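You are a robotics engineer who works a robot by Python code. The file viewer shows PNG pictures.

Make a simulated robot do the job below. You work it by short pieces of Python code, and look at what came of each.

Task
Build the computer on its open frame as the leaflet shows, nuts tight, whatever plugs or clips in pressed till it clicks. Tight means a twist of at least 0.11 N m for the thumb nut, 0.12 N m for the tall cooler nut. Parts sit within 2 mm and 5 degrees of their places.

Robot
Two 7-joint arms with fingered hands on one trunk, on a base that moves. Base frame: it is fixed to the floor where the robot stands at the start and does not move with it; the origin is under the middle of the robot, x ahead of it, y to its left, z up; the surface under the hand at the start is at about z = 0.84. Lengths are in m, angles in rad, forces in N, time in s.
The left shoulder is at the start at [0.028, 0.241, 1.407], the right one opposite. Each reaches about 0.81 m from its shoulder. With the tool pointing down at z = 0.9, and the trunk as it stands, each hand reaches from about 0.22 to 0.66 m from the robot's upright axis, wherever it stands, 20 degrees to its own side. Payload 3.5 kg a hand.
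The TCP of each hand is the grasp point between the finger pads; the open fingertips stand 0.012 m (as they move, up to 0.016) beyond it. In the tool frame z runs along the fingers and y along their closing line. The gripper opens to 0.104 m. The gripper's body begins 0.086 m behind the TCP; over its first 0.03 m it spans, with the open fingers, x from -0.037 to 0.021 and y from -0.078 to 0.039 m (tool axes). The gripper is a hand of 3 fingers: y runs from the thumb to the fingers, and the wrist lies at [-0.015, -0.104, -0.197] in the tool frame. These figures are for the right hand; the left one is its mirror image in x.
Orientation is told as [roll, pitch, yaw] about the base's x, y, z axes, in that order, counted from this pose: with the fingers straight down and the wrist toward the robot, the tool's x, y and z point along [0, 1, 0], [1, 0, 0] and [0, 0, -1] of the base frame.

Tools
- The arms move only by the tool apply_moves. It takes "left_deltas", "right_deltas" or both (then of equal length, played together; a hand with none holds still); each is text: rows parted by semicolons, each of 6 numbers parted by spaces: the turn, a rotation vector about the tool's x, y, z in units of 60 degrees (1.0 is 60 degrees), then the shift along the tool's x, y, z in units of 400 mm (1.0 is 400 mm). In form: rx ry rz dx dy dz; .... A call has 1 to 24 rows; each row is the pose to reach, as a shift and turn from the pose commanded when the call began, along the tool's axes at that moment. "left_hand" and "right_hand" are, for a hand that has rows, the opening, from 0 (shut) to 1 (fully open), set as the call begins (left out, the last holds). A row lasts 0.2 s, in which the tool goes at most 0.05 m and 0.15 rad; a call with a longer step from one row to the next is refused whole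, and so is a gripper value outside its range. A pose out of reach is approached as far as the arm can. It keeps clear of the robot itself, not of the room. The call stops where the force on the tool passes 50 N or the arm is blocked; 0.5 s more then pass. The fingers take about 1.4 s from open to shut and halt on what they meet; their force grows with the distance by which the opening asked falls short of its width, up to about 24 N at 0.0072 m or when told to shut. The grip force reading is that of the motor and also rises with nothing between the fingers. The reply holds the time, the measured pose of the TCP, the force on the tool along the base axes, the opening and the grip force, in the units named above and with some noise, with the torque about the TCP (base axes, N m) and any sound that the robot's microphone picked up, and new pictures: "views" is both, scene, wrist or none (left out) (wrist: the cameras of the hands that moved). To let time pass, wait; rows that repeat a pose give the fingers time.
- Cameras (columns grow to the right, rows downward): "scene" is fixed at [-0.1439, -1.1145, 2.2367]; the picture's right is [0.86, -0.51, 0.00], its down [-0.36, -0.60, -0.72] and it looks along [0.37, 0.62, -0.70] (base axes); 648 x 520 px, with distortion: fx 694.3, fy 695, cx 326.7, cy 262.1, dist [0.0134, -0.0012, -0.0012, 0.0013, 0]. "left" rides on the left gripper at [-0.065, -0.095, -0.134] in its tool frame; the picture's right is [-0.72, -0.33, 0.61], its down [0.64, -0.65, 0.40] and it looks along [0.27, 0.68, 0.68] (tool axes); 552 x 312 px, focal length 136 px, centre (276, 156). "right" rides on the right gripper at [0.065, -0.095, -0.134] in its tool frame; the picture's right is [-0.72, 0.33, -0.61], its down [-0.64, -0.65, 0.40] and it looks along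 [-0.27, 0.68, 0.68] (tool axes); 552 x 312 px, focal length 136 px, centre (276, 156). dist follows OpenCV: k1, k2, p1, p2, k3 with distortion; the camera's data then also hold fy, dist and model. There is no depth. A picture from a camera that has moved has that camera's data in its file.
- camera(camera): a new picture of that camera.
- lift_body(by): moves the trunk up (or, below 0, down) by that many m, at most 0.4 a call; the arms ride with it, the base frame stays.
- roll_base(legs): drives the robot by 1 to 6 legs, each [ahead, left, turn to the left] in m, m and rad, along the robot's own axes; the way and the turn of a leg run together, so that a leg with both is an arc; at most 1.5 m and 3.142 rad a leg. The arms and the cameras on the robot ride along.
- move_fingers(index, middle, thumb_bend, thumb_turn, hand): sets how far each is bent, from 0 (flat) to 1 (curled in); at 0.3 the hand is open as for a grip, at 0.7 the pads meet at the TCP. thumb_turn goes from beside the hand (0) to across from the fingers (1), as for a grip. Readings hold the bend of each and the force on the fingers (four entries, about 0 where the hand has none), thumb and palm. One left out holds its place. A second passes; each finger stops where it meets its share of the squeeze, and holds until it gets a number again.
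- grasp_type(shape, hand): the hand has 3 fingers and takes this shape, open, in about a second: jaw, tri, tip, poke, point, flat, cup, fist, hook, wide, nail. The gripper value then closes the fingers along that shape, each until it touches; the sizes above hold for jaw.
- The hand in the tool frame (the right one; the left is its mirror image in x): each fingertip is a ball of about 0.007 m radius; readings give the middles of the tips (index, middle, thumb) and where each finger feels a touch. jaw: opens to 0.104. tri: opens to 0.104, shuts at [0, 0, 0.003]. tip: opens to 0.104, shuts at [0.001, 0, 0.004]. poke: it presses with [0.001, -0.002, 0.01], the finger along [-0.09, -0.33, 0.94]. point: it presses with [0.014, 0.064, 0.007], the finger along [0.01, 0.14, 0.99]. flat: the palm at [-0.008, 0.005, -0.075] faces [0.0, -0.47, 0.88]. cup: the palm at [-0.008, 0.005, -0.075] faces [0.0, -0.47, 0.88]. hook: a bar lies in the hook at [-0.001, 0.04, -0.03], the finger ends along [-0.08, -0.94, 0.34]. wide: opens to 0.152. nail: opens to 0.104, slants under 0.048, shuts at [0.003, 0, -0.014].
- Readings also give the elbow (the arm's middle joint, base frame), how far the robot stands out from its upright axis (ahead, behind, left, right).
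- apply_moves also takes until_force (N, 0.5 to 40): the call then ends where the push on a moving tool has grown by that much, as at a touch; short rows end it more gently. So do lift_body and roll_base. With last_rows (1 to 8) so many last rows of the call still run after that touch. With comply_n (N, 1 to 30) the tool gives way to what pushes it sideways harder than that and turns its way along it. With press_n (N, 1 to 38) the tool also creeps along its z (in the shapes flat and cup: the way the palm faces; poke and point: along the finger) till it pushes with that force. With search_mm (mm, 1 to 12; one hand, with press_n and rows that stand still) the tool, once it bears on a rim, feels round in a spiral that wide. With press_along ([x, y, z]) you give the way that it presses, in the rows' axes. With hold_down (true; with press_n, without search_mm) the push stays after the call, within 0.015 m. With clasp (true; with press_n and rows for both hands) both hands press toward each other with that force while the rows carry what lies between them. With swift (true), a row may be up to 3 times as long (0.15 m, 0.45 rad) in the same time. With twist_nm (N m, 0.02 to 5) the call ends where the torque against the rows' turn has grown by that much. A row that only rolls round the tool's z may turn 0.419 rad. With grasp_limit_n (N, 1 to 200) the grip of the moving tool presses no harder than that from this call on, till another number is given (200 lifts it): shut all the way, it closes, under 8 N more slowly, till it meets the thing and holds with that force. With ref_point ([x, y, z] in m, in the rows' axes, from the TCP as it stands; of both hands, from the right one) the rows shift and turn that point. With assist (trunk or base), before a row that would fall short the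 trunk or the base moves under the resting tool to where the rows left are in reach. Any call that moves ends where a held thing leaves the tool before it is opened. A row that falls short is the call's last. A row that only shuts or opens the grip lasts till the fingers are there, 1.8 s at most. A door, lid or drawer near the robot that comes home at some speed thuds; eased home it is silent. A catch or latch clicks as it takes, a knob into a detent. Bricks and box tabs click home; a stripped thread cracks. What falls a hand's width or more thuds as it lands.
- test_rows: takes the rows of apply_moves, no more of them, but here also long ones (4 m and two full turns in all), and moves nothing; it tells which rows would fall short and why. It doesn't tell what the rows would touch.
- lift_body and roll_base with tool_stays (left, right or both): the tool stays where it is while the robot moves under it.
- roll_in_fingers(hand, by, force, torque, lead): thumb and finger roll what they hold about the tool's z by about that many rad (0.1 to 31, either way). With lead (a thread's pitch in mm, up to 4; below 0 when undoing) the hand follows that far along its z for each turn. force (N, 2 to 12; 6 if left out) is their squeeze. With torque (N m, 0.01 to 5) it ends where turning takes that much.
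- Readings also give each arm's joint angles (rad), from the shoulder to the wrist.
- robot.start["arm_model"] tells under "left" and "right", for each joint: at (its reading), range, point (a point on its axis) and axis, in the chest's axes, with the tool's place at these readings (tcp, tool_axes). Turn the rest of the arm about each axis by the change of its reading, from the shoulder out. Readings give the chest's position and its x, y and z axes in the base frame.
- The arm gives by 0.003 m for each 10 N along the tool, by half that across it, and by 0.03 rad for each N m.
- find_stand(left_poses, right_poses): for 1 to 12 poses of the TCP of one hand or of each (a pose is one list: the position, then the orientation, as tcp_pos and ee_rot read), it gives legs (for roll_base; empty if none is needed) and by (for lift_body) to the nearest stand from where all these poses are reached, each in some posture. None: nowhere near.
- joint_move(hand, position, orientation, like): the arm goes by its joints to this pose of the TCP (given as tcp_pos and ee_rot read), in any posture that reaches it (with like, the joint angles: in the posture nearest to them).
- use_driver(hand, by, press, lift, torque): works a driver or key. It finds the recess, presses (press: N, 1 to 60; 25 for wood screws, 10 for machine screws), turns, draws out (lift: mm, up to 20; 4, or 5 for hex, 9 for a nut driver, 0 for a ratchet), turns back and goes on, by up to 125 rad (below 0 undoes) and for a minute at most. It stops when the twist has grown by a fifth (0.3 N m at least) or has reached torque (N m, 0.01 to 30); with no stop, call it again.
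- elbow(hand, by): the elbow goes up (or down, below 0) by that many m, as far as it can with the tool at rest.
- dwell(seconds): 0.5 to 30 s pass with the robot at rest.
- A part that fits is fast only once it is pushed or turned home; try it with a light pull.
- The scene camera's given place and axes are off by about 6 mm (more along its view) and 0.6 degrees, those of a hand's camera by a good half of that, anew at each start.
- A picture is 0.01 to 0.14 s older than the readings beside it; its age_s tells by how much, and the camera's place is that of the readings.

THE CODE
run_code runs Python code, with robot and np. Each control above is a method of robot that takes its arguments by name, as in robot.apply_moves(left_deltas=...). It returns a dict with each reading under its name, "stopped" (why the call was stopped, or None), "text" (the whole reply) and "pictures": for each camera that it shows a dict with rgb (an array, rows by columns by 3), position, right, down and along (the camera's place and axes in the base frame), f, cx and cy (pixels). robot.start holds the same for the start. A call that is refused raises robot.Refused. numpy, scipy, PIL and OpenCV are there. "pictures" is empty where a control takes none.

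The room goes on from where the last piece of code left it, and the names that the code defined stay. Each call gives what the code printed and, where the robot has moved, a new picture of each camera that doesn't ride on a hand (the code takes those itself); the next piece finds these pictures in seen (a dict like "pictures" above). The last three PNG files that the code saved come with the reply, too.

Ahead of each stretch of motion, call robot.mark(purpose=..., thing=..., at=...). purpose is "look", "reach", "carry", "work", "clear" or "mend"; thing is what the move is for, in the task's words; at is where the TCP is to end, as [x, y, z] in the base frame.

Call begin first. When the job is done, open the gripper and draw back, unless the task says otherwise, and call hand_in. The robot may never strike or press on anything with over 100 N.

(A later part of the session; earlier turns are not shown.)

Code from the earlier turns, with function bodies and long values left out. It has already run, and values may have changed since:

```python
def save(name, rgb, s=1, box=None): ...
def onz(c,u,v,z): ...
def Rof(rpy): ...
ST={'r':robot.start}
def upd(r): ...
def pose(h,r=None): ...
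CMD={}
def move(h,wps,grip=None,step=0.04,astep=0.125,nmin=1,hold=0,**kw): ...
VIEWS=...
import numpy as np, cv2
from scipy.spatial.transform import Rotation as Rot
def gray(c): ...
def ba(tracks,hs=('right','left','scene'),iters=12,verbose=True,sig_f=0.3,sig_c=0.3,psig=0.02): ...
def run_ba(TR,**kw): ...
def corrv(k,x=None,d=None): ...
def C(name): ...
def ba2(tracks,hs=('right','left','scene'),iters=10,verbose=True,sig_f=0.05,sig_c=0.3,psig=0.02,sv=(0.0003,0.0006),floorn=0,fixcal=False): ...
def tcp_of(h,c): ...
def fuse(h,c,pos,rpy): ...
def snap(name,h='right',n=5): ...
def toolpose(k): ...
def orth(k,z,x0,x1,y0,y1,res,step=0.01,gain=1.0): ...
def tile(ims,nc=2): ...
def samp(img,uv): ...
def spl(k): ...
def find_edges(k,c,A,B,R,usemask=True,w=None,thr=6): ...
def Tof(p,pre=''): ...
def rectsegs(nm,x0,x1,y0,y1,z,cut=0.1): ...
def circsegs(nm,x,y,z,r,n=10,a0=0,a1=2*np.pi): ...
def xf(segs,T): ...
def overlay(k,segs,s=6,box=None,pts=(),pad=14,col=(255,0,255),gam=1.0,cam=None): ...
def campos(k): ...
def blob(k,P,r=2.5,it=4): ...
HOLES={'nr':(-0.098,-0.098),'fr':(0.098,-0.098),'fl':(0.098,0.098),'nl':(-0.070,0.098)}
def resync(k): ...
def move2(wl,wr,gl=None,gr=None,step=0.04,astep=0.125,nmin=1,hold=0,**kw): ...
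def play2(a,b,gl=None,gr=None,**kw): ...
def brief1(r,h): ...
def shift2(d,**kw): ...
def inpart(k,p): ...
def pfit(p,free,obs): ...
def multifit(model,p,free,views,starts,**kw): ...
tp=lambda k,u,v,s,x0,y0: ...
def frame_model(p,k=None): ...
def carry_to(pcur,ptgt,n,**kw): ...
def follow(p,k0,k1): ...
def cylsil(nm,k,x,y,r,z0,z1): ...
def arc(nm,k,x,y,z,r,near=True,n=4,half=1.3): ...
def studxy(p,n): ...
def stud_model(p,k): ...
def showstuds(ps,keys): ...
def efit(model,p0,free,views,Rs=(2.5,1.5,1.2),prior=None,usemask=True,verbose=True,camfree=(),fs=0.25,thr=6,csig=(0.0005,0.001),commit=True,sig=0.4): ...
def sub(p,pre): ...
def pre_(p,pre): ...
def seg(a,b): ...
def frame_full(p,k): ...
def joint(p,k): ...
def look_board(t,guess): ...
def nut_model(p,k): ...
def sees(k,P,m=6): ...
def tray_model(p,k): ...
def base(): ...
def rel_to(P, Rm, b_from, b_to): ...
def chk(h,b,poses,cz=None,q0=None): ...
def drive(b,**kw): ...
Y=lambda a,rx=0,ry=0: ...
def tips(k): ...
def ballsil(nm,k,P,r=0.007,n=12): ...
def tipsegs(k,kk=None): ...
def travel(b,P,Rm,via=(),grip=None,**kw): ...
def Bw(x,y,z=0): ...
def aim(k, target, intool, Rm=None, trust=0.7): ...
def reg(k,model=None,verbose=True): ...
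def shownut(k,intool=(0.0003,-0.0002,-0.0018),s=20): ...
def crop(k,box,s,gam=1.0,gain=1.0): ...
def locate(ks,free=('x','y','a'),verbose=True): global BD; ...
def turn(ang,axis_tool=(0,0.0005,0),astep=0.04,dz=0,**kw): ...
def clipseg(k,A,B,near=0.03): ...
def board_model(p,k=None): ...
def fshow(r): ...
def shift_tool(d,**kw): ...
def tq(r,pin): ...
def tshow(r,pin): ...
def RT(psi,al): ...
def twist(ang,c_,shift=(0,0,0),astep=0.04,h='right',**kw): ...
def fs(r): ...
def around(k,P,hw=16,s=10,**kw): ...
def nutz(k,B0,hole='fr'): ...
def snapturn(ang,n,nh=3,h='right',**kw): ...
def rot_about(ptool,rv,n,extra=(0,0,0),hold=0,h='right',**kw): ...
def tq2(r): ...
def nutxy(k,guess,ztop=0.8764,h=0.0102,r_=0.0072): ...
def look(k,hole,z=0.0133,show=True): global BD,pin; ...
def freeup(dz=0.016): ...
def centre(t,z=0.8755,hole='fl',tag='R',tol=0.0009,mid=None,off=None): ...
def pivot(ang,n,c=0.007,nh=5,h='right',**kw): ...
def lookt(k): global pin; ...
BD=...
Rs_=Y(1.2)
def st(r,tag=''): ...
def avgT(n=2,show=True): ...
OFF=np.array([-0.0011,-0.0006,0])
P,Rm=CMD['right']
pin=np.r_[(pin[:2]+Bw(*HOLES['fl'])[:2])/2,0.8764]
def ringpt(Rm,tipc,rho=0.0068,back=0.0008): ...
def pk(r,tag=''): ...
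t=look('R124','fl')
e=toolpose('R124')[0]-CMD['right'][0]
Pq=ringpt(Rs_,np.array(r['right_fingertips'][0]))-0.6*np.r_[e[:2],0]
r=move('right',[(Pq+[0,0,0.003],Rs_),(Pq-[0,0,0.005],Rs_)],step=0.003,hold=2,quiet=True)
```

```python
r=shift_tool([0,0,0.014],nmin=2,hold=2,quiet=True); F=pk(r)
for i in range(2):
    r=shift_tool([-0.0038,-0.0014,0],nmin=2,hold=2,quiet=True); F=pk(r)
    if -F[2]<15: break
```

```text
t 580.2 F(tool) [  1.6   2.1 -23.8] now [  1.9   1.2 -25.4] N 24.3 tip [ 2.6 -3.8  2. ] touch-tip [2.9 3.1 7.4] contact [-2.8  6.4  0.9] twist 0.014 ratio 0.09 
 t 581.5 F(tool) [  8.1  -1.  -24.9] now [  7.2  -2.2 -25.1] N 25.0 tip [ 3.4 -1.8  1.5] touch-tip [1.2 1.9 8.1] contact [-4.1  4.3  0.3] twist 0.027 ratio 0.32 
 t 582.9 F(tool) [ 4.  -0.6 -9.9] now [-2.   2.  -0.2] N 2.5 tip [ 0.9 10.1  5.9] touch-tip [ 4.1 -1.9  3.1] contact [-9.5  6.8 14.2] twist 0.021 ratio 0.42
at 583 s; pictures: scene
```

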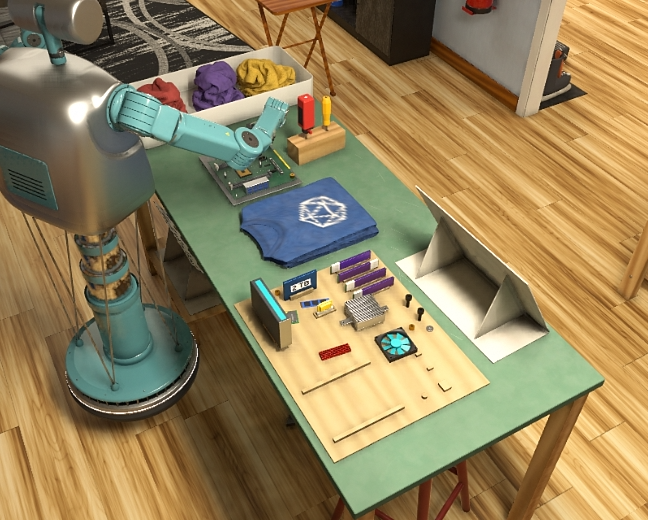

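```python
import inspect
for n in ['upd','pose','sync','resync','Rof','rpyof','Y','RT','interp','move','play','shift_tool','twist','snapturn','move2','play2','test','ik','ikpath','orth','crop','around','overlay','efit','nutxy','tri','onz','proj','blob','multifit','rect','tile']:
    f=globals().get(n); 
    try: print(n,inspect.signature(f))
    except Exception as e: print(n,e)
robot.mark(purpose='clear',thing='thumb nut',at=[0.705,0.677,0.905])
P,Rm=CMD['right']
r=move('right',[(P+[0,0,0.037],Rm)],step=0.012)
snap('R125'); locate(['R125']); print(BD)
save('a.png',crop('R125',(150,90,420,280),4))
```

```text
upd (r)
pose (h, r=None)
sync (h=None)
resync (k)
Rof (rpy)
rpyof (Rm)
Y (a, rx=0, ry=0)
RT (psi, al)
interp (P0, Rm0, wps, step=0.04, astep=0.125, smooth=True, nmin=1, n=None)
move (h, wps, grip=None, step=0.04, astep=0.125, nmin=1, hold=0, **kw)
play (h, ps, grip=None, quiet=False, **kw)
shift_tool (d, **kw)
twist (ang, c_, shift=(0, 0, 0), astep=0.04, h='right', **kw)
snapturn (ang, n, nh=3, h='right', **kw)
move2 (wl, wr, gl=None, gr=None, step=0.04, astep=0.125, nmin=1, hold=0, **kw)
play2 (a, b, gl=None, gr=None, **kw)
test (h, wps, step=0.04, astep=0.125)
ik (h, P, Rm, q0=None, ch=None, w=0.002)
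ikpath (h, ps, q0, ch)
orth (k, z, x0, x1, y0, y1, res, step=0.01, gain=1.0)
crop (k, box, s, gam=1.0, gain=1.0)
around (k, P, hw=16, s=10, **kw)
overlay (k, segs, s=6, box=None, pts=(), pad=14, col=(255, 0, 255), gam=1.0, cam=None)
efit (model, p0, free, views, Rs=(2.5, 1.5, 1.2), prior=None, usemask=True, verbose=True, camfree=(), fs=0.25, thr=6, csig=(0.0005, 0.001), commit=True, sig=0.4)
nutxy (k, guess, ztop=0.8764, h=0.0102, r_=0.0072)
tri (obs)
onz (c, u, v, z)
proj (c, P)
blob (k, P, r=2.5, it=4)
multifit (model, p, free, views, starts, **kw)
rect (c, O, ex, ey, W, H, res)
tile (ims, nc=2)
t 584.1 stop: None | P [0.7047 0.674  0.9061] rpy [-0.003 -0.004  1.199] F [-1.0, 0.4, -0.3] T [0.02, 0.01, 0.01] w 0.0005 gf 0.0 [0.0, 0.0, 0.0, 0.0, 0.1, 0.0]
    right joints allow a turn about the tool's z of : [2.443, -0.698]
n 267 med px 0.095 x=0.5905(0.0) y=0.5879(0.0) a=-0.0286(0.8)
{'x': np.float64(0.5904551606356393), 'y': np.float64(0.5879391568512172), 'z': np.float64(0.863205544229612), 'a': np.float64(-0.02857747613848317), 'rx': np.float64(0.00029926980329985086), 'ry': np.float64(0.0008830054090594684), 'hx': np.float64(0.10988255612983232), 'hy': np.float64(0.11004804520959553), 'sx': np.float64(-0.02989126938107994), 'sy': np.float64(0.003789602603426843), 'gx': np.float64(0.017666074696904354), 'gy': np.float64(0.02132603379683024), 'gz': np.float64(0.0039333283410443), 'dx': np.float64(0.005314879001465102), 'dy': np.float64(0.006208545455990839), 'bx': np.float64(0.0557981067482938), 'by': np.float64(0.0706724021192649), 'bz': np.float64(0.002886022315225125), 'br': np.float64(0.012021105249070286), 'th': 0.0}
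at 584 s; pictures: scene, a.png
```

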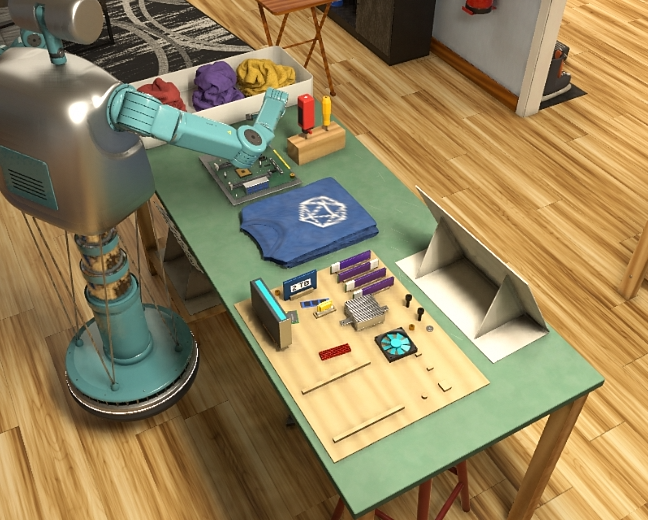

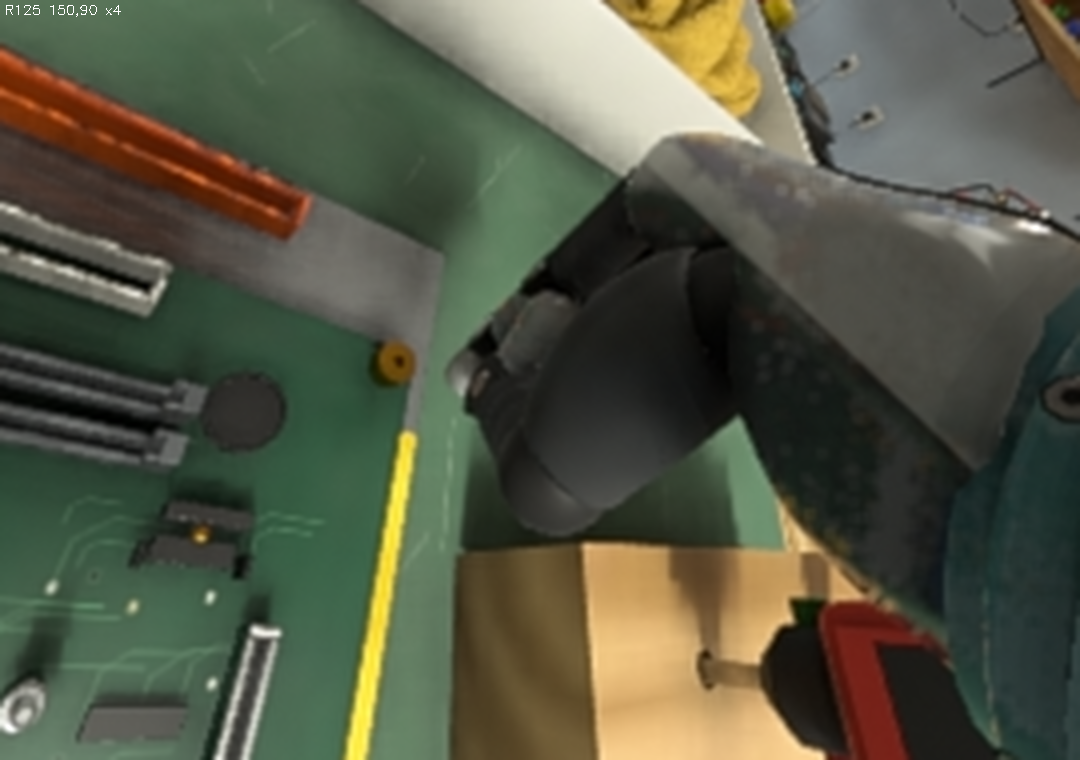

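```python
pin,sc=nutxy('R125',Bw(*HOLES['fl'],0.0133),0.8764); print(pin,sc,Bw(*HOLES['fl'],0.0133))
robot.mark(purpose='reach',thing='thumb nut',at=[0.681,0.618,0.892])
r=upd(robot.grasp_type(shape='point',hand='right')); print(r['right_fingertips'],r['right_bend'],r['stopped'])
tp=np.array(r['right_fingertips'][0]); Rm=Y(1.2)
Pt=pin+[0,0,0.007+0.008]-Rm@tp
r=move('right',[(Pt+[0,0,0.008],Rm),(Pt,Rm)],step=0.02)
snap('R126'); locate(['R126'])
P,Ra=toolpose('R126'); tipw=P+Ra@np.array(r['right_fingertips'][0]); print(tipw,Bw(*HOLES['fl'],0.0133))
save('a.png',overlay('R126',{},8,box=(220,110,330,200),pts=[tipw,Bw(*HOLES['fl'],0.0133)]))
```

```text
[0.6907 0.6837 0.8764] 82.56932474147757 [0.6912 0.6831 0.8764]
[[0.0122, 0.0616, 0.0009], [-0.01, -0.0068, -0.0539], [0.0185, 0.0336, -0.0269]] [0.27, 0.98, 1.0, 0.6] None
t 586.9 stop: None | P [0.6789 0.6197 0.8925] rpy [-0.003 -0.004  1.201] F [0.4, 0.4, 0.3] T [0.01, -0.01, 0.02] w 0.0005 gf 0.1 [0.0, 0.1, 0.1, 0.0, 0.1, 0.0]
    right joints allow a turn about the tool's z of : [2.967, -1.047]
n 275 med px 0.137 x=0.5907(0.0) y=0.5884(0.1) a=-0.0270(0.6)
[0.6888 0.6795 0.8903] [0.6914 0.6837 0.8764]
at 587 s; pictures: scene, a.png
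```

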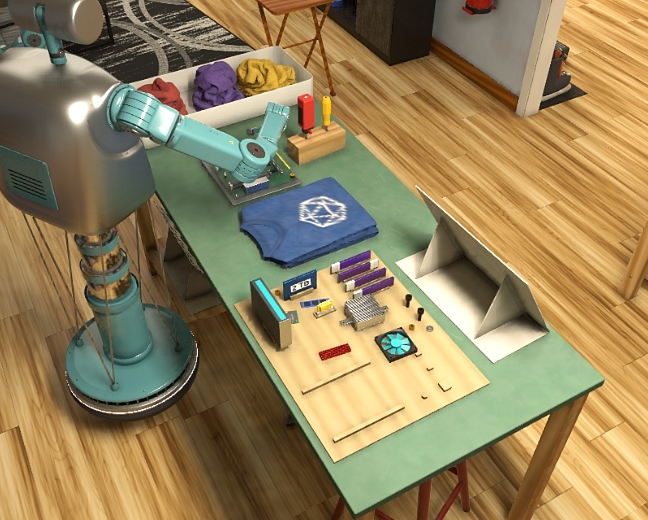

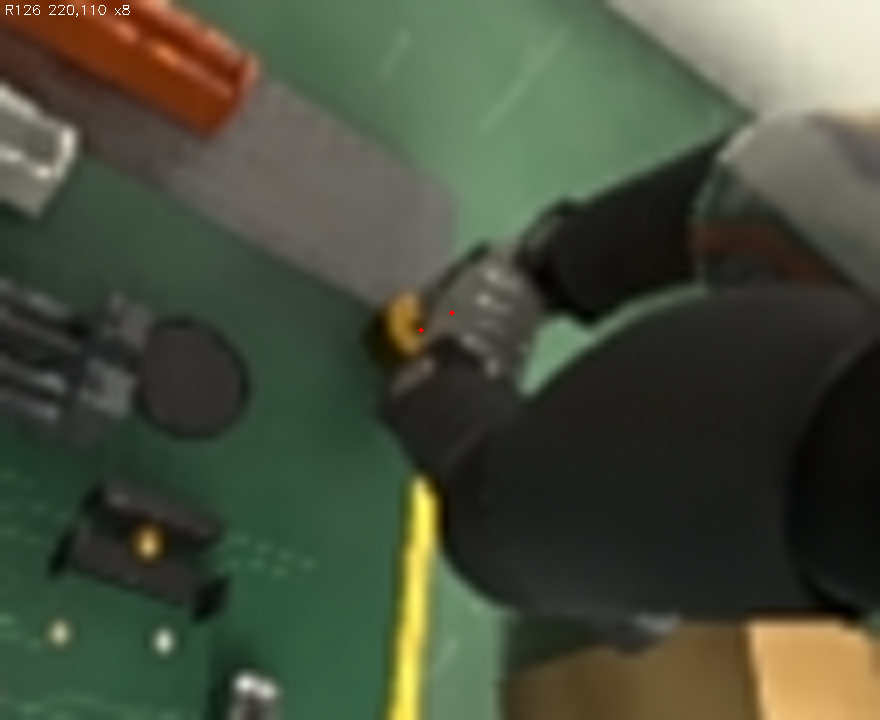

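```python
r=ST['r']; print(r['right_fingertips'],r['right_bend'])
pin=(Bw(*HOLES['fl'],0.0133)+np.array([0.6909,0.6841,0.8764]))/2
P,Rm=CMD['right']; d=np.r_[(pin-tipw)[:2],0]
robot.mark(purpose='work',thing='thumb nut',at=(P+d-[0,0,0.008]).round(3).tolist())
r=move('right',[(P+d-[0,0,0.003],Rm),(P+d-[0,0,0.014],Rm)],step=0.003,until_force=4)
pk(r); fs(r)
snap('R127'); locate(['R127']); P,Ra=toolpose('R127'); tipw=P+Ra@np.array(r['right_fingertips'][0]); print(tipw,Bw(*HOLES['fl'],0.0133),CMD['right'][0])
save('a.png',overlay('R127',{},8,box=(220,110,330,200),pts=[tipw,Bw(*HOLES['fl'],0.0133)]))
```

```text
[[0.0125, 0.059, 0.0025], [-0.0098, -0.0061, -0.0567], [0.0169, 0.0307, -0.0271]] [0.29, 1.0, 0.98, 0.87]
t 588.8 stop: stopped in row 6 (right hand): the force on the tool changed by as much as was asked; the commanded pose now lies on the row's line, as far along as the tool got | P [0.6806 0.6263 0.8813] rpy [-0.001 -0.004  1.201] F [0.8, 0.2, -0.3] T [0.0, 0.01, -0.03] w 0.096 gf 0.0 [0.1, 0.0, 0.0, 0.0, 0.1, 0.0]
    right joints allow a turn about the tool's z of : [2.793, -1.047]
    stopped in row 6 (right hand) : the force on the tool changed by as much as was asked; the commanded pose now lies on the row's line, as far along as the tool got
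 t 588.8 F(tool) [-0.7  0.5  0.3] now [-0.7  0.5  0.3] N 0.1 tip [14.  63.1 -0.9] stopped in row 6 (right hand): the force on the tool changed
   tips [[14.0, 63.1, -0.9], [-9.8, -6.1, -56.7], [16.9, 30.7, -27.1]] T [0.0, 0.01, -0.03] touch []
n 283 med px 0.143 x=0.5902(0.0) y=0.5876(0.0) a=-0.0256(0.6)
[0.6911 0.6903 0.8833] [0.6906 0.6831 0.8764] [0.6806 0.6263 0.8813]
at 589 s; pictures: scene, a.png
```

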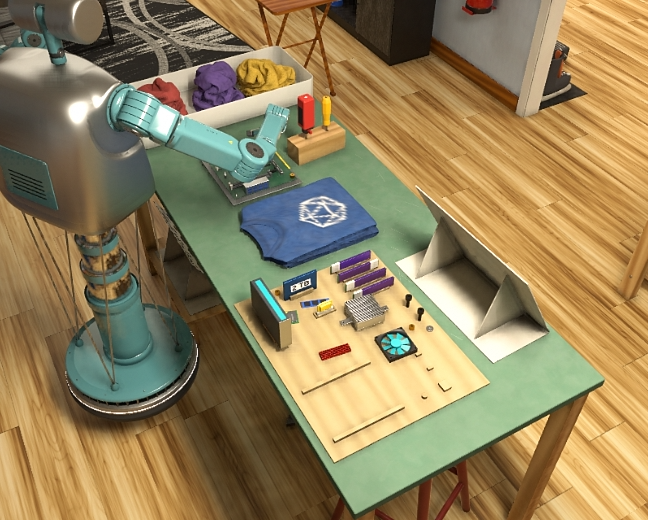

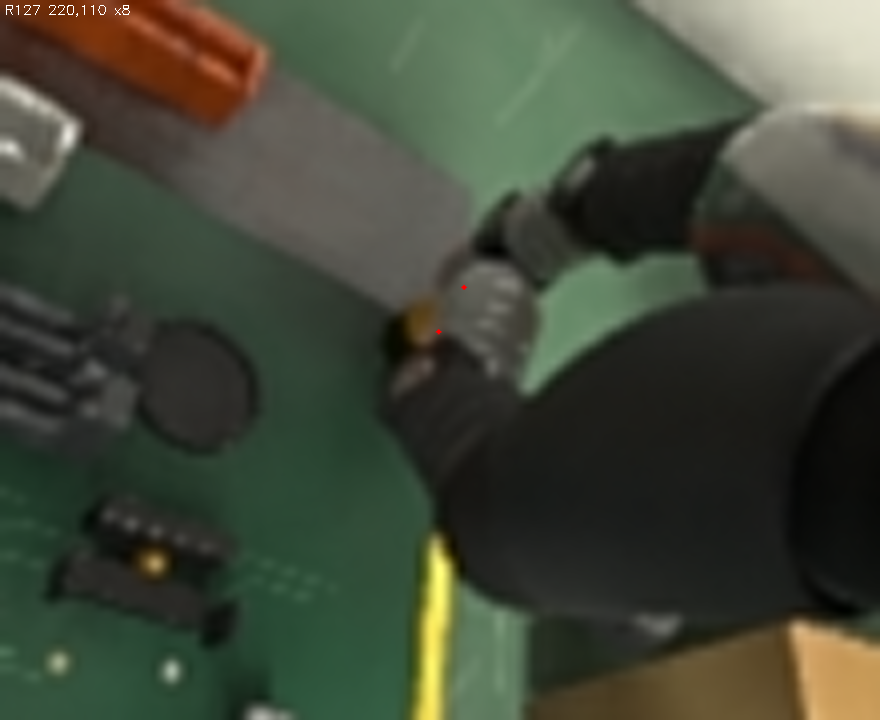

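```python
pin=np.array([0.6906,0.6836,0.8764])
P,Rm=CMD['right']; d=np.r_[(pin-tipw)[:2],0]*0.85
r=move('right',[(P+[0,0,0.003]+d*0.3,Rm),(P+d+[0,0,0.003],Rm)],step=0.004,quiet=True); fs(r)
snap('R128'); locate(['R128']); P,Ra=toolpose('R128'); tipw=P+Ra@np.array(r['right_fingertips'][0]); print(tipw,Bw(*HOLES['fl'],0.0133),CMD['right'][0])
P,Rm=CMD['right']; d=np.r_[(pin-tipw)[:2],0]*0.7; print(d)
r=move('right',[(P+d-[0,0,0.001],Rm),(P+d-[0,0,0.012],Rm)],step=0.003,quiet=True,hold=2)
pk(r); fs(r)
snap('R129'); locate(['R129']); P,Ra=toolpose('R129'); tipw=P+Ra@np.array(r['right_fingertips'][0]); print(tipw,Bw(*HOLES['fl'],0.0133),CMD['right'][0])
```

```text
tips [[13.6, 63.2, -0.5], [-9.8, -6.1, -56.7], [16.9, 30.7, -27.1]] T [0.0, 0.0, 0.01] touch []
n 275 med px 0.107 x=0.5915(0.0) y=0.5884(0.0) a=-0.0249(0.6)
[0.6916 0.6845 0.886 ] [0.6919 0.6839 0.8764] [0.6802 0.6206 0.8843]
[-0.0007 -0.0007  0.    ]
 t 591.1 F(tool) [ 0.6 -3.6 -8.8] now [ 0.4 -2.6 -8.6] N 9.3 tip [13.6 63.2 -0.5] touch-tip [0.8 2.7 5.5] contact [-0.1  3.7  1.2] twist 0.002 ratio 0.45 
   tips [[13.6, 63.2, -0.5], [-9.8, -6.1, -56.7], [16.9, 30.7, -27.1]] T [0.57, -0.09, 0.09] touch [[14.4, 65.9, 5.0], None, None]
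n 277 med px 0.2 x=0.5908(0.0) y=0.5876(0.1) a=-0.0304(0.6)
[0.6912 0.6836 0.8803] [0.6918 0.6826 0.8764] [0.6795 0.6199 0.8723]
at 591 s; pictures: scene
```

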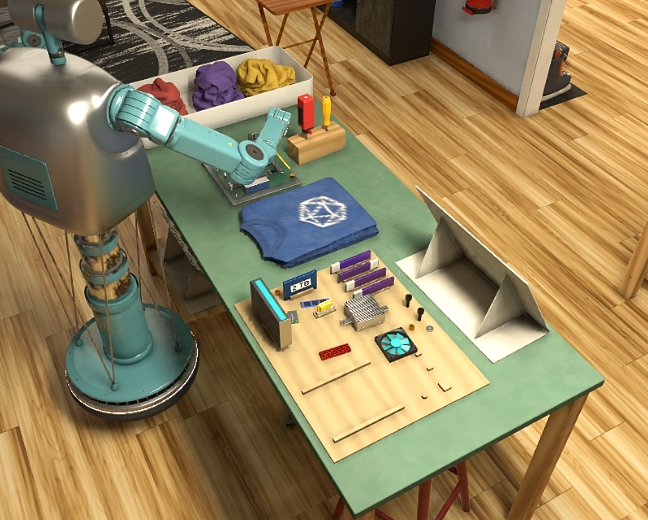

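```python
def Ft(r=None,h='right'):
    r=r or ST['r']; Rm=Rof(r[h+'_ee_rot']); return Rm.T@np.array(r.get(h+'_mean force',r[h+'_wrist_force']))
r=shift_tool([0.0004,-0.0045,0.0075],step=0.003,hold=3,quiet=True); pk(r); F=Ft()
r=shift_tool([F[0]*0.0007,F[1]*0.0007-0.002,0.008],step=0.003,hold=3,quiet=True); pk(r); fs(r)
```

```text
t 592.8 F(tool) [  1.   -2.6 -13.5] now [  0.9  -2.2 -13.9] N 14.7 tip [14.2 65.6 -0.8] touch-tip [1.1 4.1 3.5] contact [1.  4.1 0.5] twist 0.007 ratio 0.25 
 t 594.5 F(tool) [  0.3   0.5 -20.8] now [  0.4   3.1 -20.4] N 21.8 tip [13.9 65.  -0.4] touch-tip [1.6 3.9 4. ] contact [0.5 3.5 1. ] twist 0.001 ratio 0.04 
   tips [[13.9, 65.0, -0.4], [-9.8, -6.1, -56.7], [16.9, 30.7, -27.1]] T [1.45, -0.19, -0.01] touch [[15.5, 68.9, 3.6], None, None]
at 594 s; pictures: scene
```

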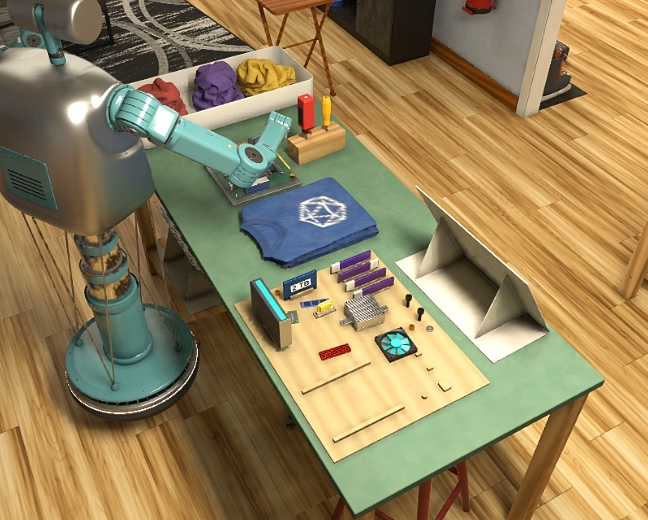

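```python
def tqc(r,h='right'):
    P,Rm=pose(h,r); tc=r[h+'_touch'][0]; c=Rm@np.array(tc); F=np.array(r[h+'_wrist_force']); T=np.array(r[h+'_ft_torque'])
    return T-np.cross(c,F)
print(tqc(ST['r']))
tc=np.array(ST['r']['right_touch'][0])
r=rot_about([0.0152,0.068,0.004],[0,0,-0.2],4,hold=2); pk(r); print(tqc(r))
r=upd(robot.dwell(seconds=0.5)); pk(r); print(tqc(r))
```

```text
[ 0.0125  0.0311 -0.0073]
 t 595.8 F(tool) [  0.9   3.8 -20.1] now [  1.2   4.3 -21.4] N 21.2 tip [14.8 62.8  0. ] touch-tip [0.3 4.2 4. ] contact [1.  2.4 1. ] twist -0.000 ratio 0.12 
[-0.0517  0.0358  0.0312]
 t 596.3 F(tool) [  1.    4.1 -21.3] now [  1.    3.8 -20.7] N 21.3 tip [14.8 62.8  0. ] touch-tip [0.8 3.1 4.9] contact [1.4 1.5 1.6] twist -0.002 ratio 0.13 
[ 0.0106 -0.0014  0.0382]
at 596 s; pictures: scene
```

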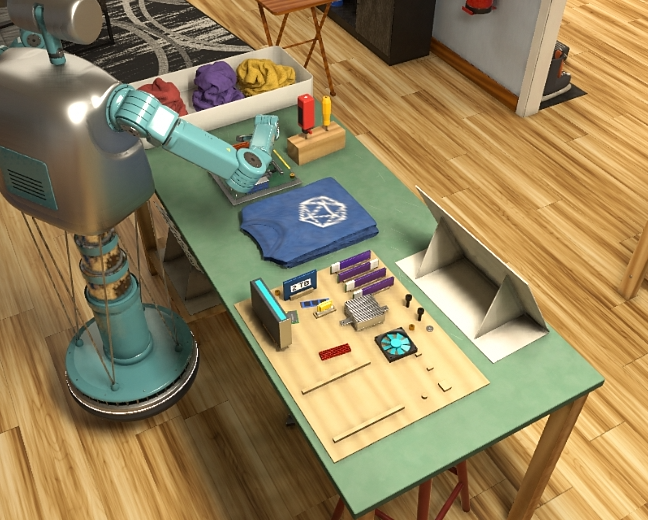

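```python
P,Rm=CMD['right']
r=rot_about([0.0148,0.063,0.0],-0.35*Rm[:,0],8,extra=np.array([0,0,0.008])+Rm@np.array([0,0.001,0]),hold=3); pk(r); print(tqc(r)); fs(r)
print(np.array(r['right_mean force']), r['right_ee_rot'])
snap('R130'); locate(['R130']); P,Ra=toolpose('R130'); tipw=P+Ra@np.array(r['right_fingertips'][0]); print(tipw,P+Ra@np.array(r['right_touch'][0]),Bw(*HOLES['fl'],0.0133),CMD['right'][0])
save('a.png',overlay('R130',{},8,box=(220,110,330,200),pts=[tipw,Bw(*HOLES['fl'],0.0133)]))
```

```text
t 598.9 F(tool) [  0.4   8.6 -11.6] now [ -0.6   7.4 -11.8] N 13.5 tip [13.4 61.3 -0.5] touch-tip [ 0.8 -2.2  3.7] contact [-0.3 -6.  -1. ] twist -0.001 ratio 0.25 
[ 0.0249 -0.003   0.0286]
   tips [[13.4, 61.3, -0.5], [-9.8, -6.1, -56.7], [16.9, 30.7, -27.1]] T [0.74, -0.22, -0.04] touch [[14.2, 59.1, 3.2], None, None]
[ 1.56  3.07 14.04] [0.003, -0.395, 0.995]
n 306 med px 0.166 x=0.5917(0.0) y=0.5879(0.0) a=-0.0260(0.8)
[0.6891 0.6789 0.8796] [0.6881 0.6789 0.8753] [0.6922 0.6833 0.8764] [0.6647 0.6201 0.8432]
at 599 s; pictures: scene, a.png
```

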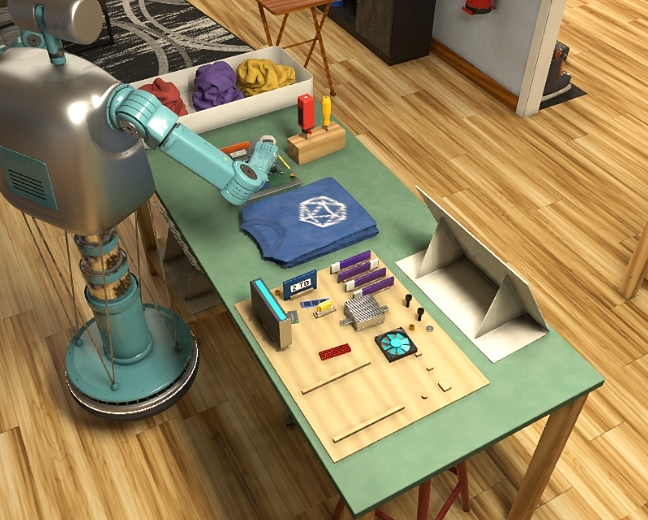

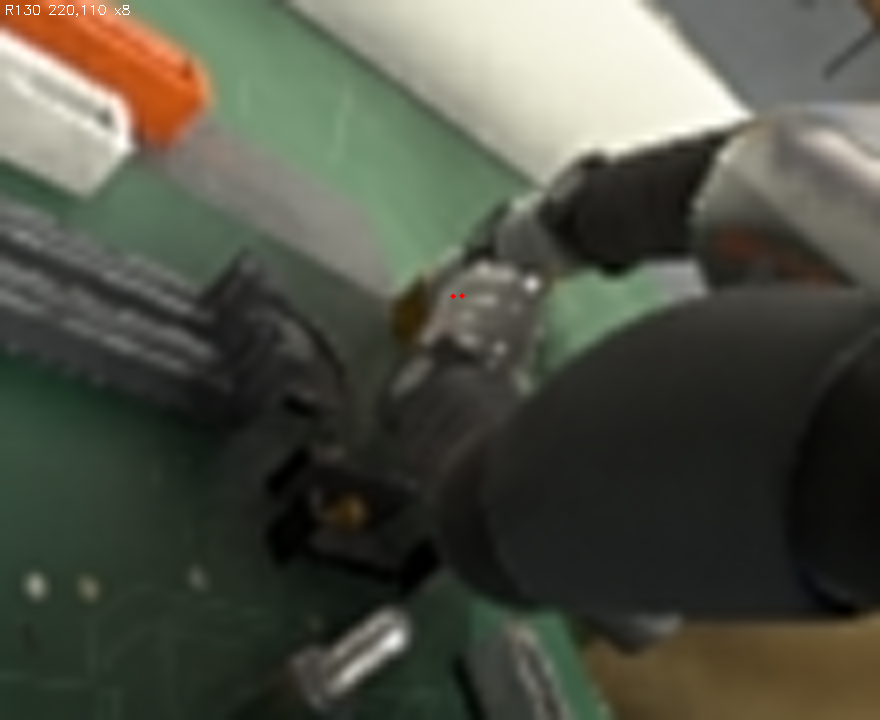

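```python
pin=np.array([0.6917,0.6833,0.8764])
P,Rm=CMD['right']; Pm,Rmm=toolpose('R130'); tipc=P+Rm@np.array([0.0138,0.063,-0.0005]); print(tipc)
fw=np.array([np.cos(1.0),np.sin(1.0),0])
off=np.array(ST['r']['right_tcp_pos'])-Pm; print(off)
tgt=pin+fw*0.002+[0,0,0.008]+np.r_[off[:2],0]
d=tgt-tipc; print(d)
r=move('right',[(P+[0,0,d[2]],Rm),(P+d,Rm),(P+d-[0,0,0.012],Rm)],step=0.006,quiet=True,hold=2); pk(r); print(r['right_mean force'])
F=np.array(r['right_mean force']); P,Rm=CMD['right']
r=move('right',[(P+np.r_[F[:2]*0.0008,-0.014],Rm)],step=0.004,quiet=True,hold=3); pk(r); print(r['right_mean force'],tqc(r))
```

```text
[0.6848 0.6772 0.8655]
[-0.0005 -0.0004 -0.0004]
[0.0075 0.0074 0.0189]
 t 601.2 F(tool) [ -0.7 -10.7  -7.8] now [-0.2 -7.7 -3. ] N 11.7 tip [13.1 56.9  0.6] touch-tip [3.  3.4 7.1] contact [ 0.4 -7.1  9.9] twist 0.007 ratio 3.59 
[-6.22, -11.13, 3.55]
 t 603.6 F(tool) [-0.8  4.1 -9.1] now [-1.1  4.5 -8.5] N 0.5 tip [13.8 65.3 -1.6] touch-tip [-0.1 -3.2  7.8] contact [ -1.8 -10.6  12.3] twist 0.005 ratio 0.10 
[0.94, 0.13, 9.94] [-0.4949  0.2658  0.1286]
at 604 s; pictures: scene
```

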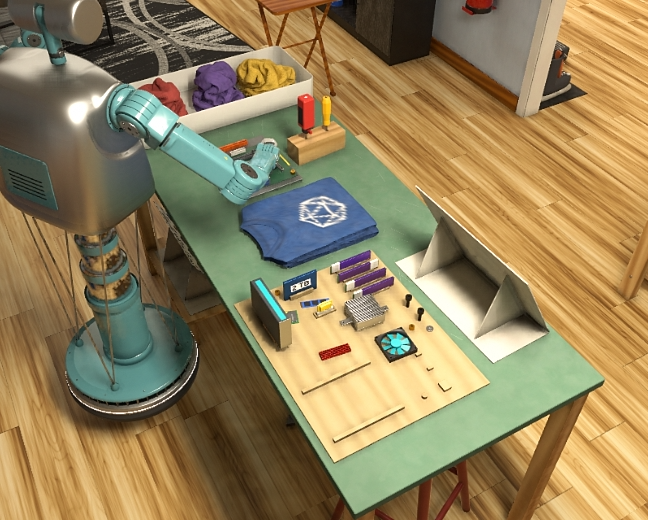

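```python
print(ST['r']['right_finger forces'],ST['r']['right_touch'])
P,Rm=CMD['right']
robot.mark(purpose='mend',thing='thumb nut',at=(P+[0,0,0.04]).round(3).tolist())
r=move('right',[(P+[0,0,0.04],Rm)],step=0.012); fs(r)
snap('R131'); BD0=dict(BD)
BD=multifit(board_model,BD,['x','y','a'],['R131'],[dict(x=BD['x']+dx,y=BD['y']+dy,a=BD['a']+da) for dx in (0,0.005) for dy in (0,0.005,0.01) for da in (-0.03,0,0.03)]) if False else efit(board_model,BD,['x','y','a'],['R131'],thr=4,Rs=(8,5,3,2,1.2))
save('a.png',overlay('R131',board_model(BD),4,box=(120,90,390,290),pts=[Bw(*HOLES['fl'],0.0133)]))
```

```text
[0.5, 4.4, 0.0, 0.1, 5.1, 0.1] [[0.0137, 0.0621, 0.0062], [-0.0096, -0.0041, -0.0327], [0.0158, 0.0217, -0.0217]]
t 604.8 stop: None | P [0.6688 0.6184 0.8783] rpy [-0.003 -0.353  1.   ] F [0.0, 0.8, 0.1] T [0.01, 0.0, 0.04] w 0.0 gf 0.2 [0.1, 0.0, 0.0, 0.0, 0.0, 0.0]
    right joints allow a turn about the tool's z of : [4.189, 0.0]
   tips [[12.6, 62.1, 0.4], [-8.7, -7.2, -56.7], [17.0, 31.3, -26.2]] T [0.01, 0.0, 0.04] touch []
n 142 med px 0.303 x=0.5936(0.1) y=0.5854(0.1) a=-0.0493(0.9)
at 605 s; pictures: scene, a.png
```

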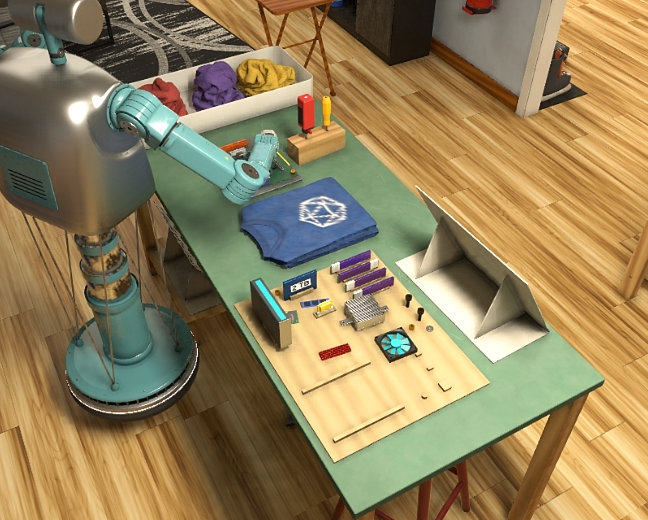

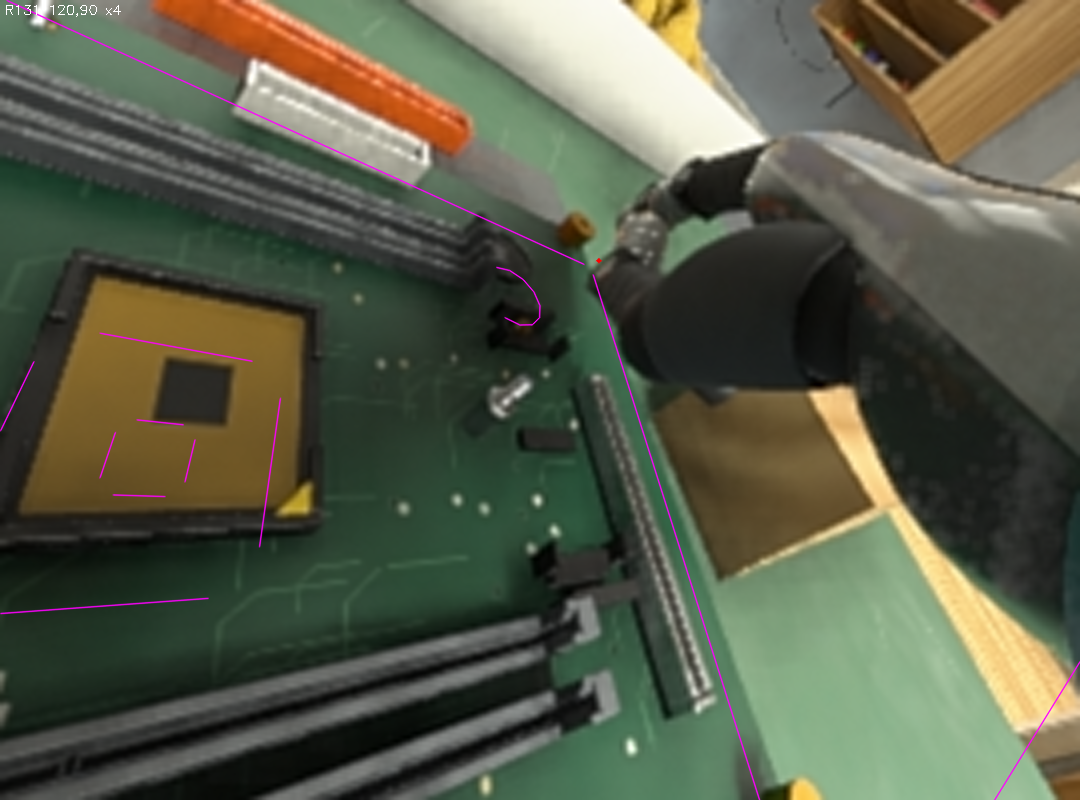

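```python
c=C('R131')
s=onz(c,168.75,188.0,0.8675); n_=onz(c,264.7,146.6,0.8764); print(s,n_)
a=np.arctan2(*(n_-s)[[1,0]])-np.arctan2(0.098-0.0038,0.098+0.0299); ctr=s[:2]-Rot.from_euler('z',a).as_matrix()[:2,:2]@[-0.0299,0.0038]
BD=dict(BD0); BD.update(x=ctr[0],y=ctr[1],a=a); print(ctr,a)
BD=efit(board_model,BD,['x','y','a'],['R131'],thr=4,Rs=(5,3,2,1.2))
save('a.png',overlay('R131',board_model(BD),4,box=(120,90,390,290),pts=[Bw(*HOLES['fl'],0.0133)]))
```

```text
[0.5684 0.6027 0.8675] [0.6918 0.6956 0.8764]
[0.5984 0.5992] 0.01070472255667465
n 284 med px 0.233 x=0.5982(0.0) y=0.6002(0.0) a=0.0153(0.5)
at 605 s; pictures: a.png
```

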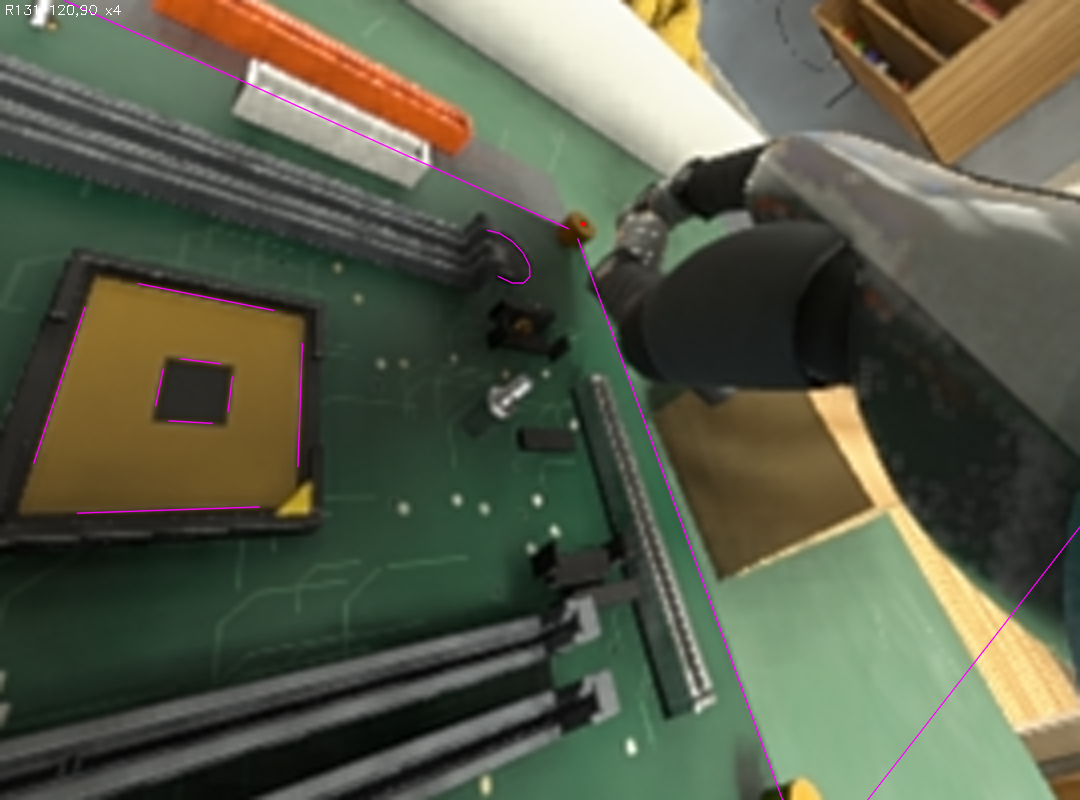

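```python
pin,sc=nutxy('R131',Bw(*HOLES['fl'],0.0133),0.8764); print(pin,sc,Bw(*HOLES['fl'],0.0133))
pin=(pin+Bw(*HOLES['fl'],0.0133))/2
P,Rm=CMD['right']; Pm,Ra=toolpose('R131'); tp=np.array([0.0133,0.0627,0.0])
tgt=pin+fw*0.001+[0,0,0.009]; d=tgt-(Pm+Ra@tp); print(d)
robot.mark(purpose='reach',thing='thumb nut',at=(P+d).round(3).tolist())
r=move('right',[(P+np.r_[d[:2]*0.9,d[2]*0.3],Rm),(P+d,Rm)],step=0.008,quiet=True); fs(r)
snap('R132'); locate(['R132']); P,Ra=toolpose('R132'); tipw=P+Ra@np.array(r['right_fingertips'][0]); print(tipw,Bw(*HOLES['fl'],0.0133),CMD['right'][0])
```

```text
[0.6924 0.69   0.8764] 54.93864976433694 [0.6947 0.6997 0.8764]
[ 0.0041  0.0208 -0.0148]
   tips [[12.6, 62.1, 0.4], [-8.7, -7.2, -56.7], [17.9, 30.6, -27.4]] T [-0.02, 0.0, -0.01] touch []
n 310 med px 0.166 x=0.5982(0.0) y=0.6004(0.0) a=0.0118(0.5)
[0.6946 0.6953 0.8859] [0.695  0.6995 0.8764] [0.6713 0.6394 0.8613]
at 606 s; pictures: scene
```

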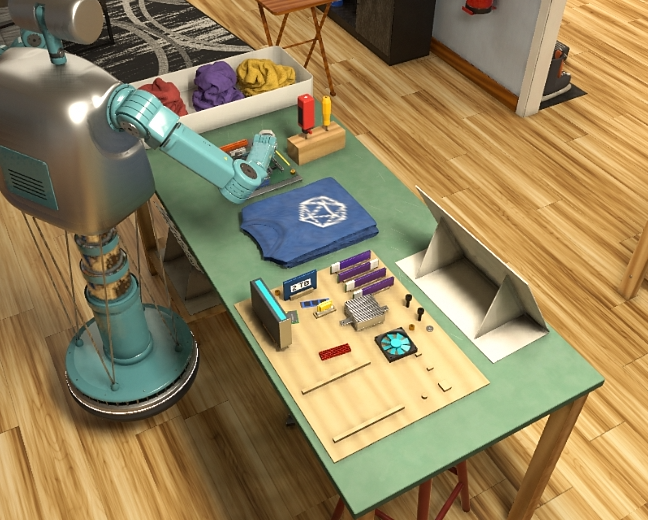

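```python
pb=Bw(*HOLES['fl'],0.0133)
segs=circsegs(pb,0.007) if False else None
pts=[pb+0.007*np.array([np.cos(t),np.sin(t),0]) for t in np.linspace(0,6.28,13)]+[pb]
a=overlay('R131',{},16,box=(250,132,285,162),pts=pts); b=overlay('R132',{},16,box=(255,130,290,160),pts=pts+[tipw])
save('a.png',tile([a,b]))
```

```text
at 606 s; pictures: a.png
```

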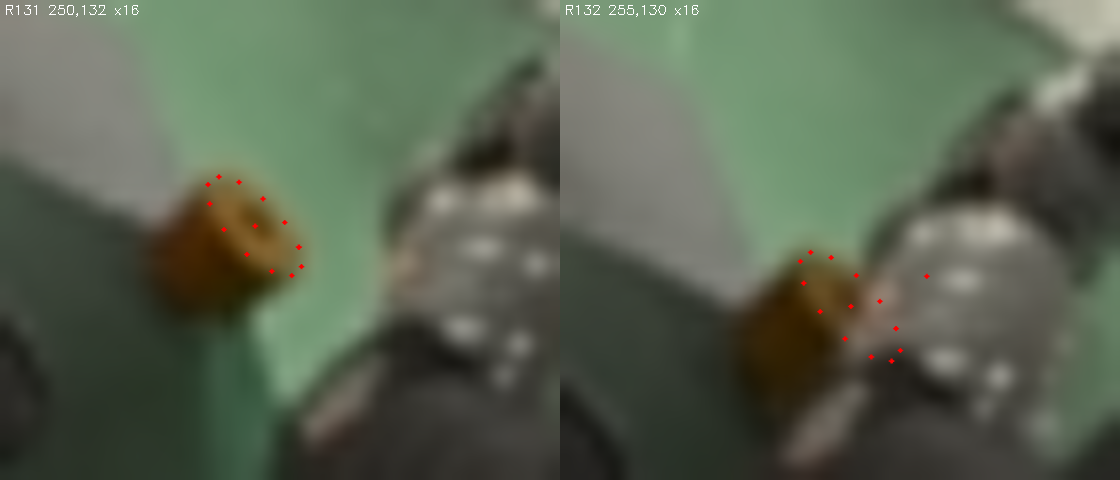

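```python
pin=Bw(*HOLES['fl'],0.0133); P,Rm=CMD['right']; d=np.r_[(pin+fw*0.0005-tipw)[:2],0]*0.9; print(d)
robot.mark(purpose='work',thing='thumb nut',at=(P+d-[0,0,0.008]).round(3).tolist())
r=move('right',[(P+d,Rm),(P+d-[0,0,0.004],Rm),(P+d-[0,0,0.014],Rm)],step=0.003,quiet=True,hold=3); pk(r); print(r['right_mean force'],tqc(r) if r['right_touch'] and r['right_touch'][0] else None,r['right_finger forces'])
snap('R133'); locate(['R133']); P,Ra=toolpose('R133'); tipw=P+Ra@np.array(r['right_fingertips'][0]); print(tipw,Bw(*HOLES['fl'],0.0133),CMD['right'][0])
```

```text
[0.0007 0.0042 0.    ]
 t 608.5 F(tool) [-0.4  1.1 -7.9] now [-0.6  0.7 -8.1] N 8.3 tip [14.  65.  -1.7] touch-tip [-0.5 -2.2  4. ] contact [1.  1.3 1.7] twist 0.001 ratio 0.25 
[-0.69, -1.8, 7.74] [-0.0033  0.0295 -0.0277] [8.3, 0.0, 0.0, 0.0, 0.0, 0.0]
n 314 med px 0.141 x=0.5981(0.0) y=0.6000(0.0) a=0.0114(0.6)
[0.6954 0.7025 0.8805] [0.695  0.6991 0.8764] [0.6719 0.6436 0.8473]
at 608 s; pictures: scene
```

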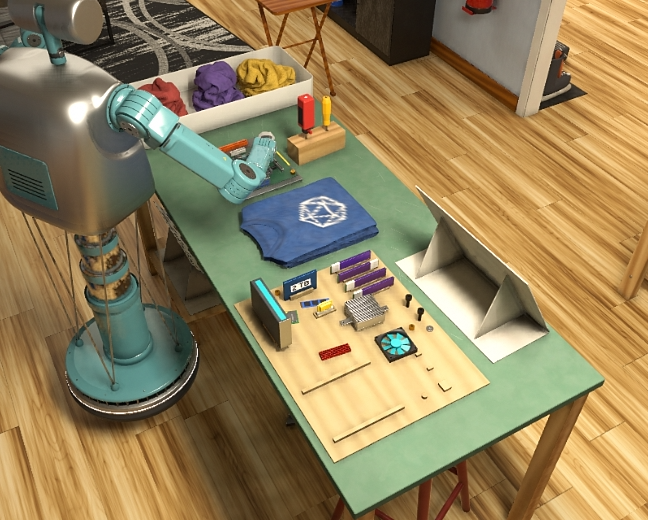

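```python
P,Rm=CMD['right']; F=np.array(ST['r']['right_mean force'])
r=move('right',[(P+np.r_[F[:2]*0.001,0]-fw*0.003+[0,0,-0.016],Rm)],step=0.004,quiet=True,hold=3); pk(r); print(r['right_mean force'],tqc(r),r['right_finger forces'])
F=np.array(r['right_mean force'])
if np.hypot(*F[:2])<0.3*F[2] and r['right_finger forces'][1]<1 and r['right_finger forces'][4]<1:
    tc=np.array(r['right_touch'][0]); Pm,Ra=pose('right'); cw=Pm+Ra@tc; P,Rm=CMD['right']; ptool=Rm.T@(cw-P)
    r=rot_about(ptool,[0,0,-0.2],4,hold=2); pk(r); print(r['right_mean force'],tqc(r))
    r=upd(robot.dwell(seconds=0.5)); pk(r); print(tqc(r))
```

```text
t 610.6 F(tool) [ -0.1   8.  -19.6] now [ -0.1   9.1 -19.8] N 19.5 tip [15.4 66.7 -2. ] touch-tip [-0.7 -0.8  4.1] contact [2.7 1.8 2.3] twist 0.001 ratio 0.03 
[-0.11, -0.6, 21.14] [-0.1559  0.0738 -0.0206] [19.5, 0.0, 0.1, 0.0, 2.8, 0.1]
at 611 s; pictures: scene
```

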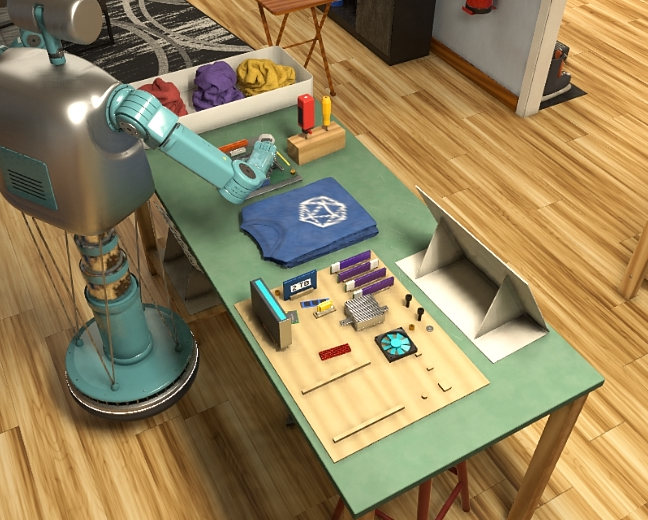

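```python
r=ST['r']; print(r['right_touch']); P,Rm=CMD['right']
r=rot_about([0.0154,0.0667,-0.002],0.12*Rm[:,0],3,extra=-fw*0.0005,hold=2); pk(r); print(r['right_mean force'],tqc(r),r['right_finger forces'])
F=np.array(r['right_mean force'])
if np.hypot(*F[:2])<0.3*F[2] and r['right_finger forces'][1]<1 and r['right_finger forces'][4]<1:
    tc=np.array(r['right_touch'][0]); Pm,Ra=pose('right'); cw=Pm+Ra@tc; P,Rm=CMD['right']; ptool=Rm.T@(cw-P)
    r=rot_about(ptool,[0,0,-0.2],4,hold=2); pk(r); print(r['right_mean force'],tqc(r))
    r=upd(robot.dwell(seconds=0.5)); pk(r); print(tqc(r))
```

```text
[[0.0147, 0.0659, 0.0021], None, [0.0135, 0.0019, -0.0236]]
 t 611.8 F(tool) [ -0.7   7.6 -22.7] now [ -0.2   7.7 -23.5] N 26.6 tip [13.3 62.3  0.2] touch-tip [1.8 2.8 5. ] contact [1.4 3.3 3.5] twist -0.004 ratio 0.04 
[0.84, -0.11, 23.88] [-0.0101  0.0192  0.0146] [26.6, 0.0, 0.1, 0.1, 0.0, 0.0]
 t 613.1 F(tool) [ -1.8   7.7 -22.6] now [ -2.6   7.5 -22.2] N 25.0 tip [13.5 61.6 -0.2] touch-tip [1.7 2.7 5. ] contact [1.5 0.3 3. ] twist -0.003 ratio 0.09 
[1.83, -0.98, 23.83] [-0.0014 -0.0106  0.1204]
 t 613.6 F(tool) [ -1.8   7.7 -22.8] now [ -2.3   8.1 -23.4] N 25.3 tip [13.5 61.6 -0.2] touch-tip [2.3 2.9 4.7] contact [2.  0.4 2.7] twist -0.003 ratio 0.08 
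[-0.0445  0.0489  0.0523]
at 614 s; pictures: scene
```

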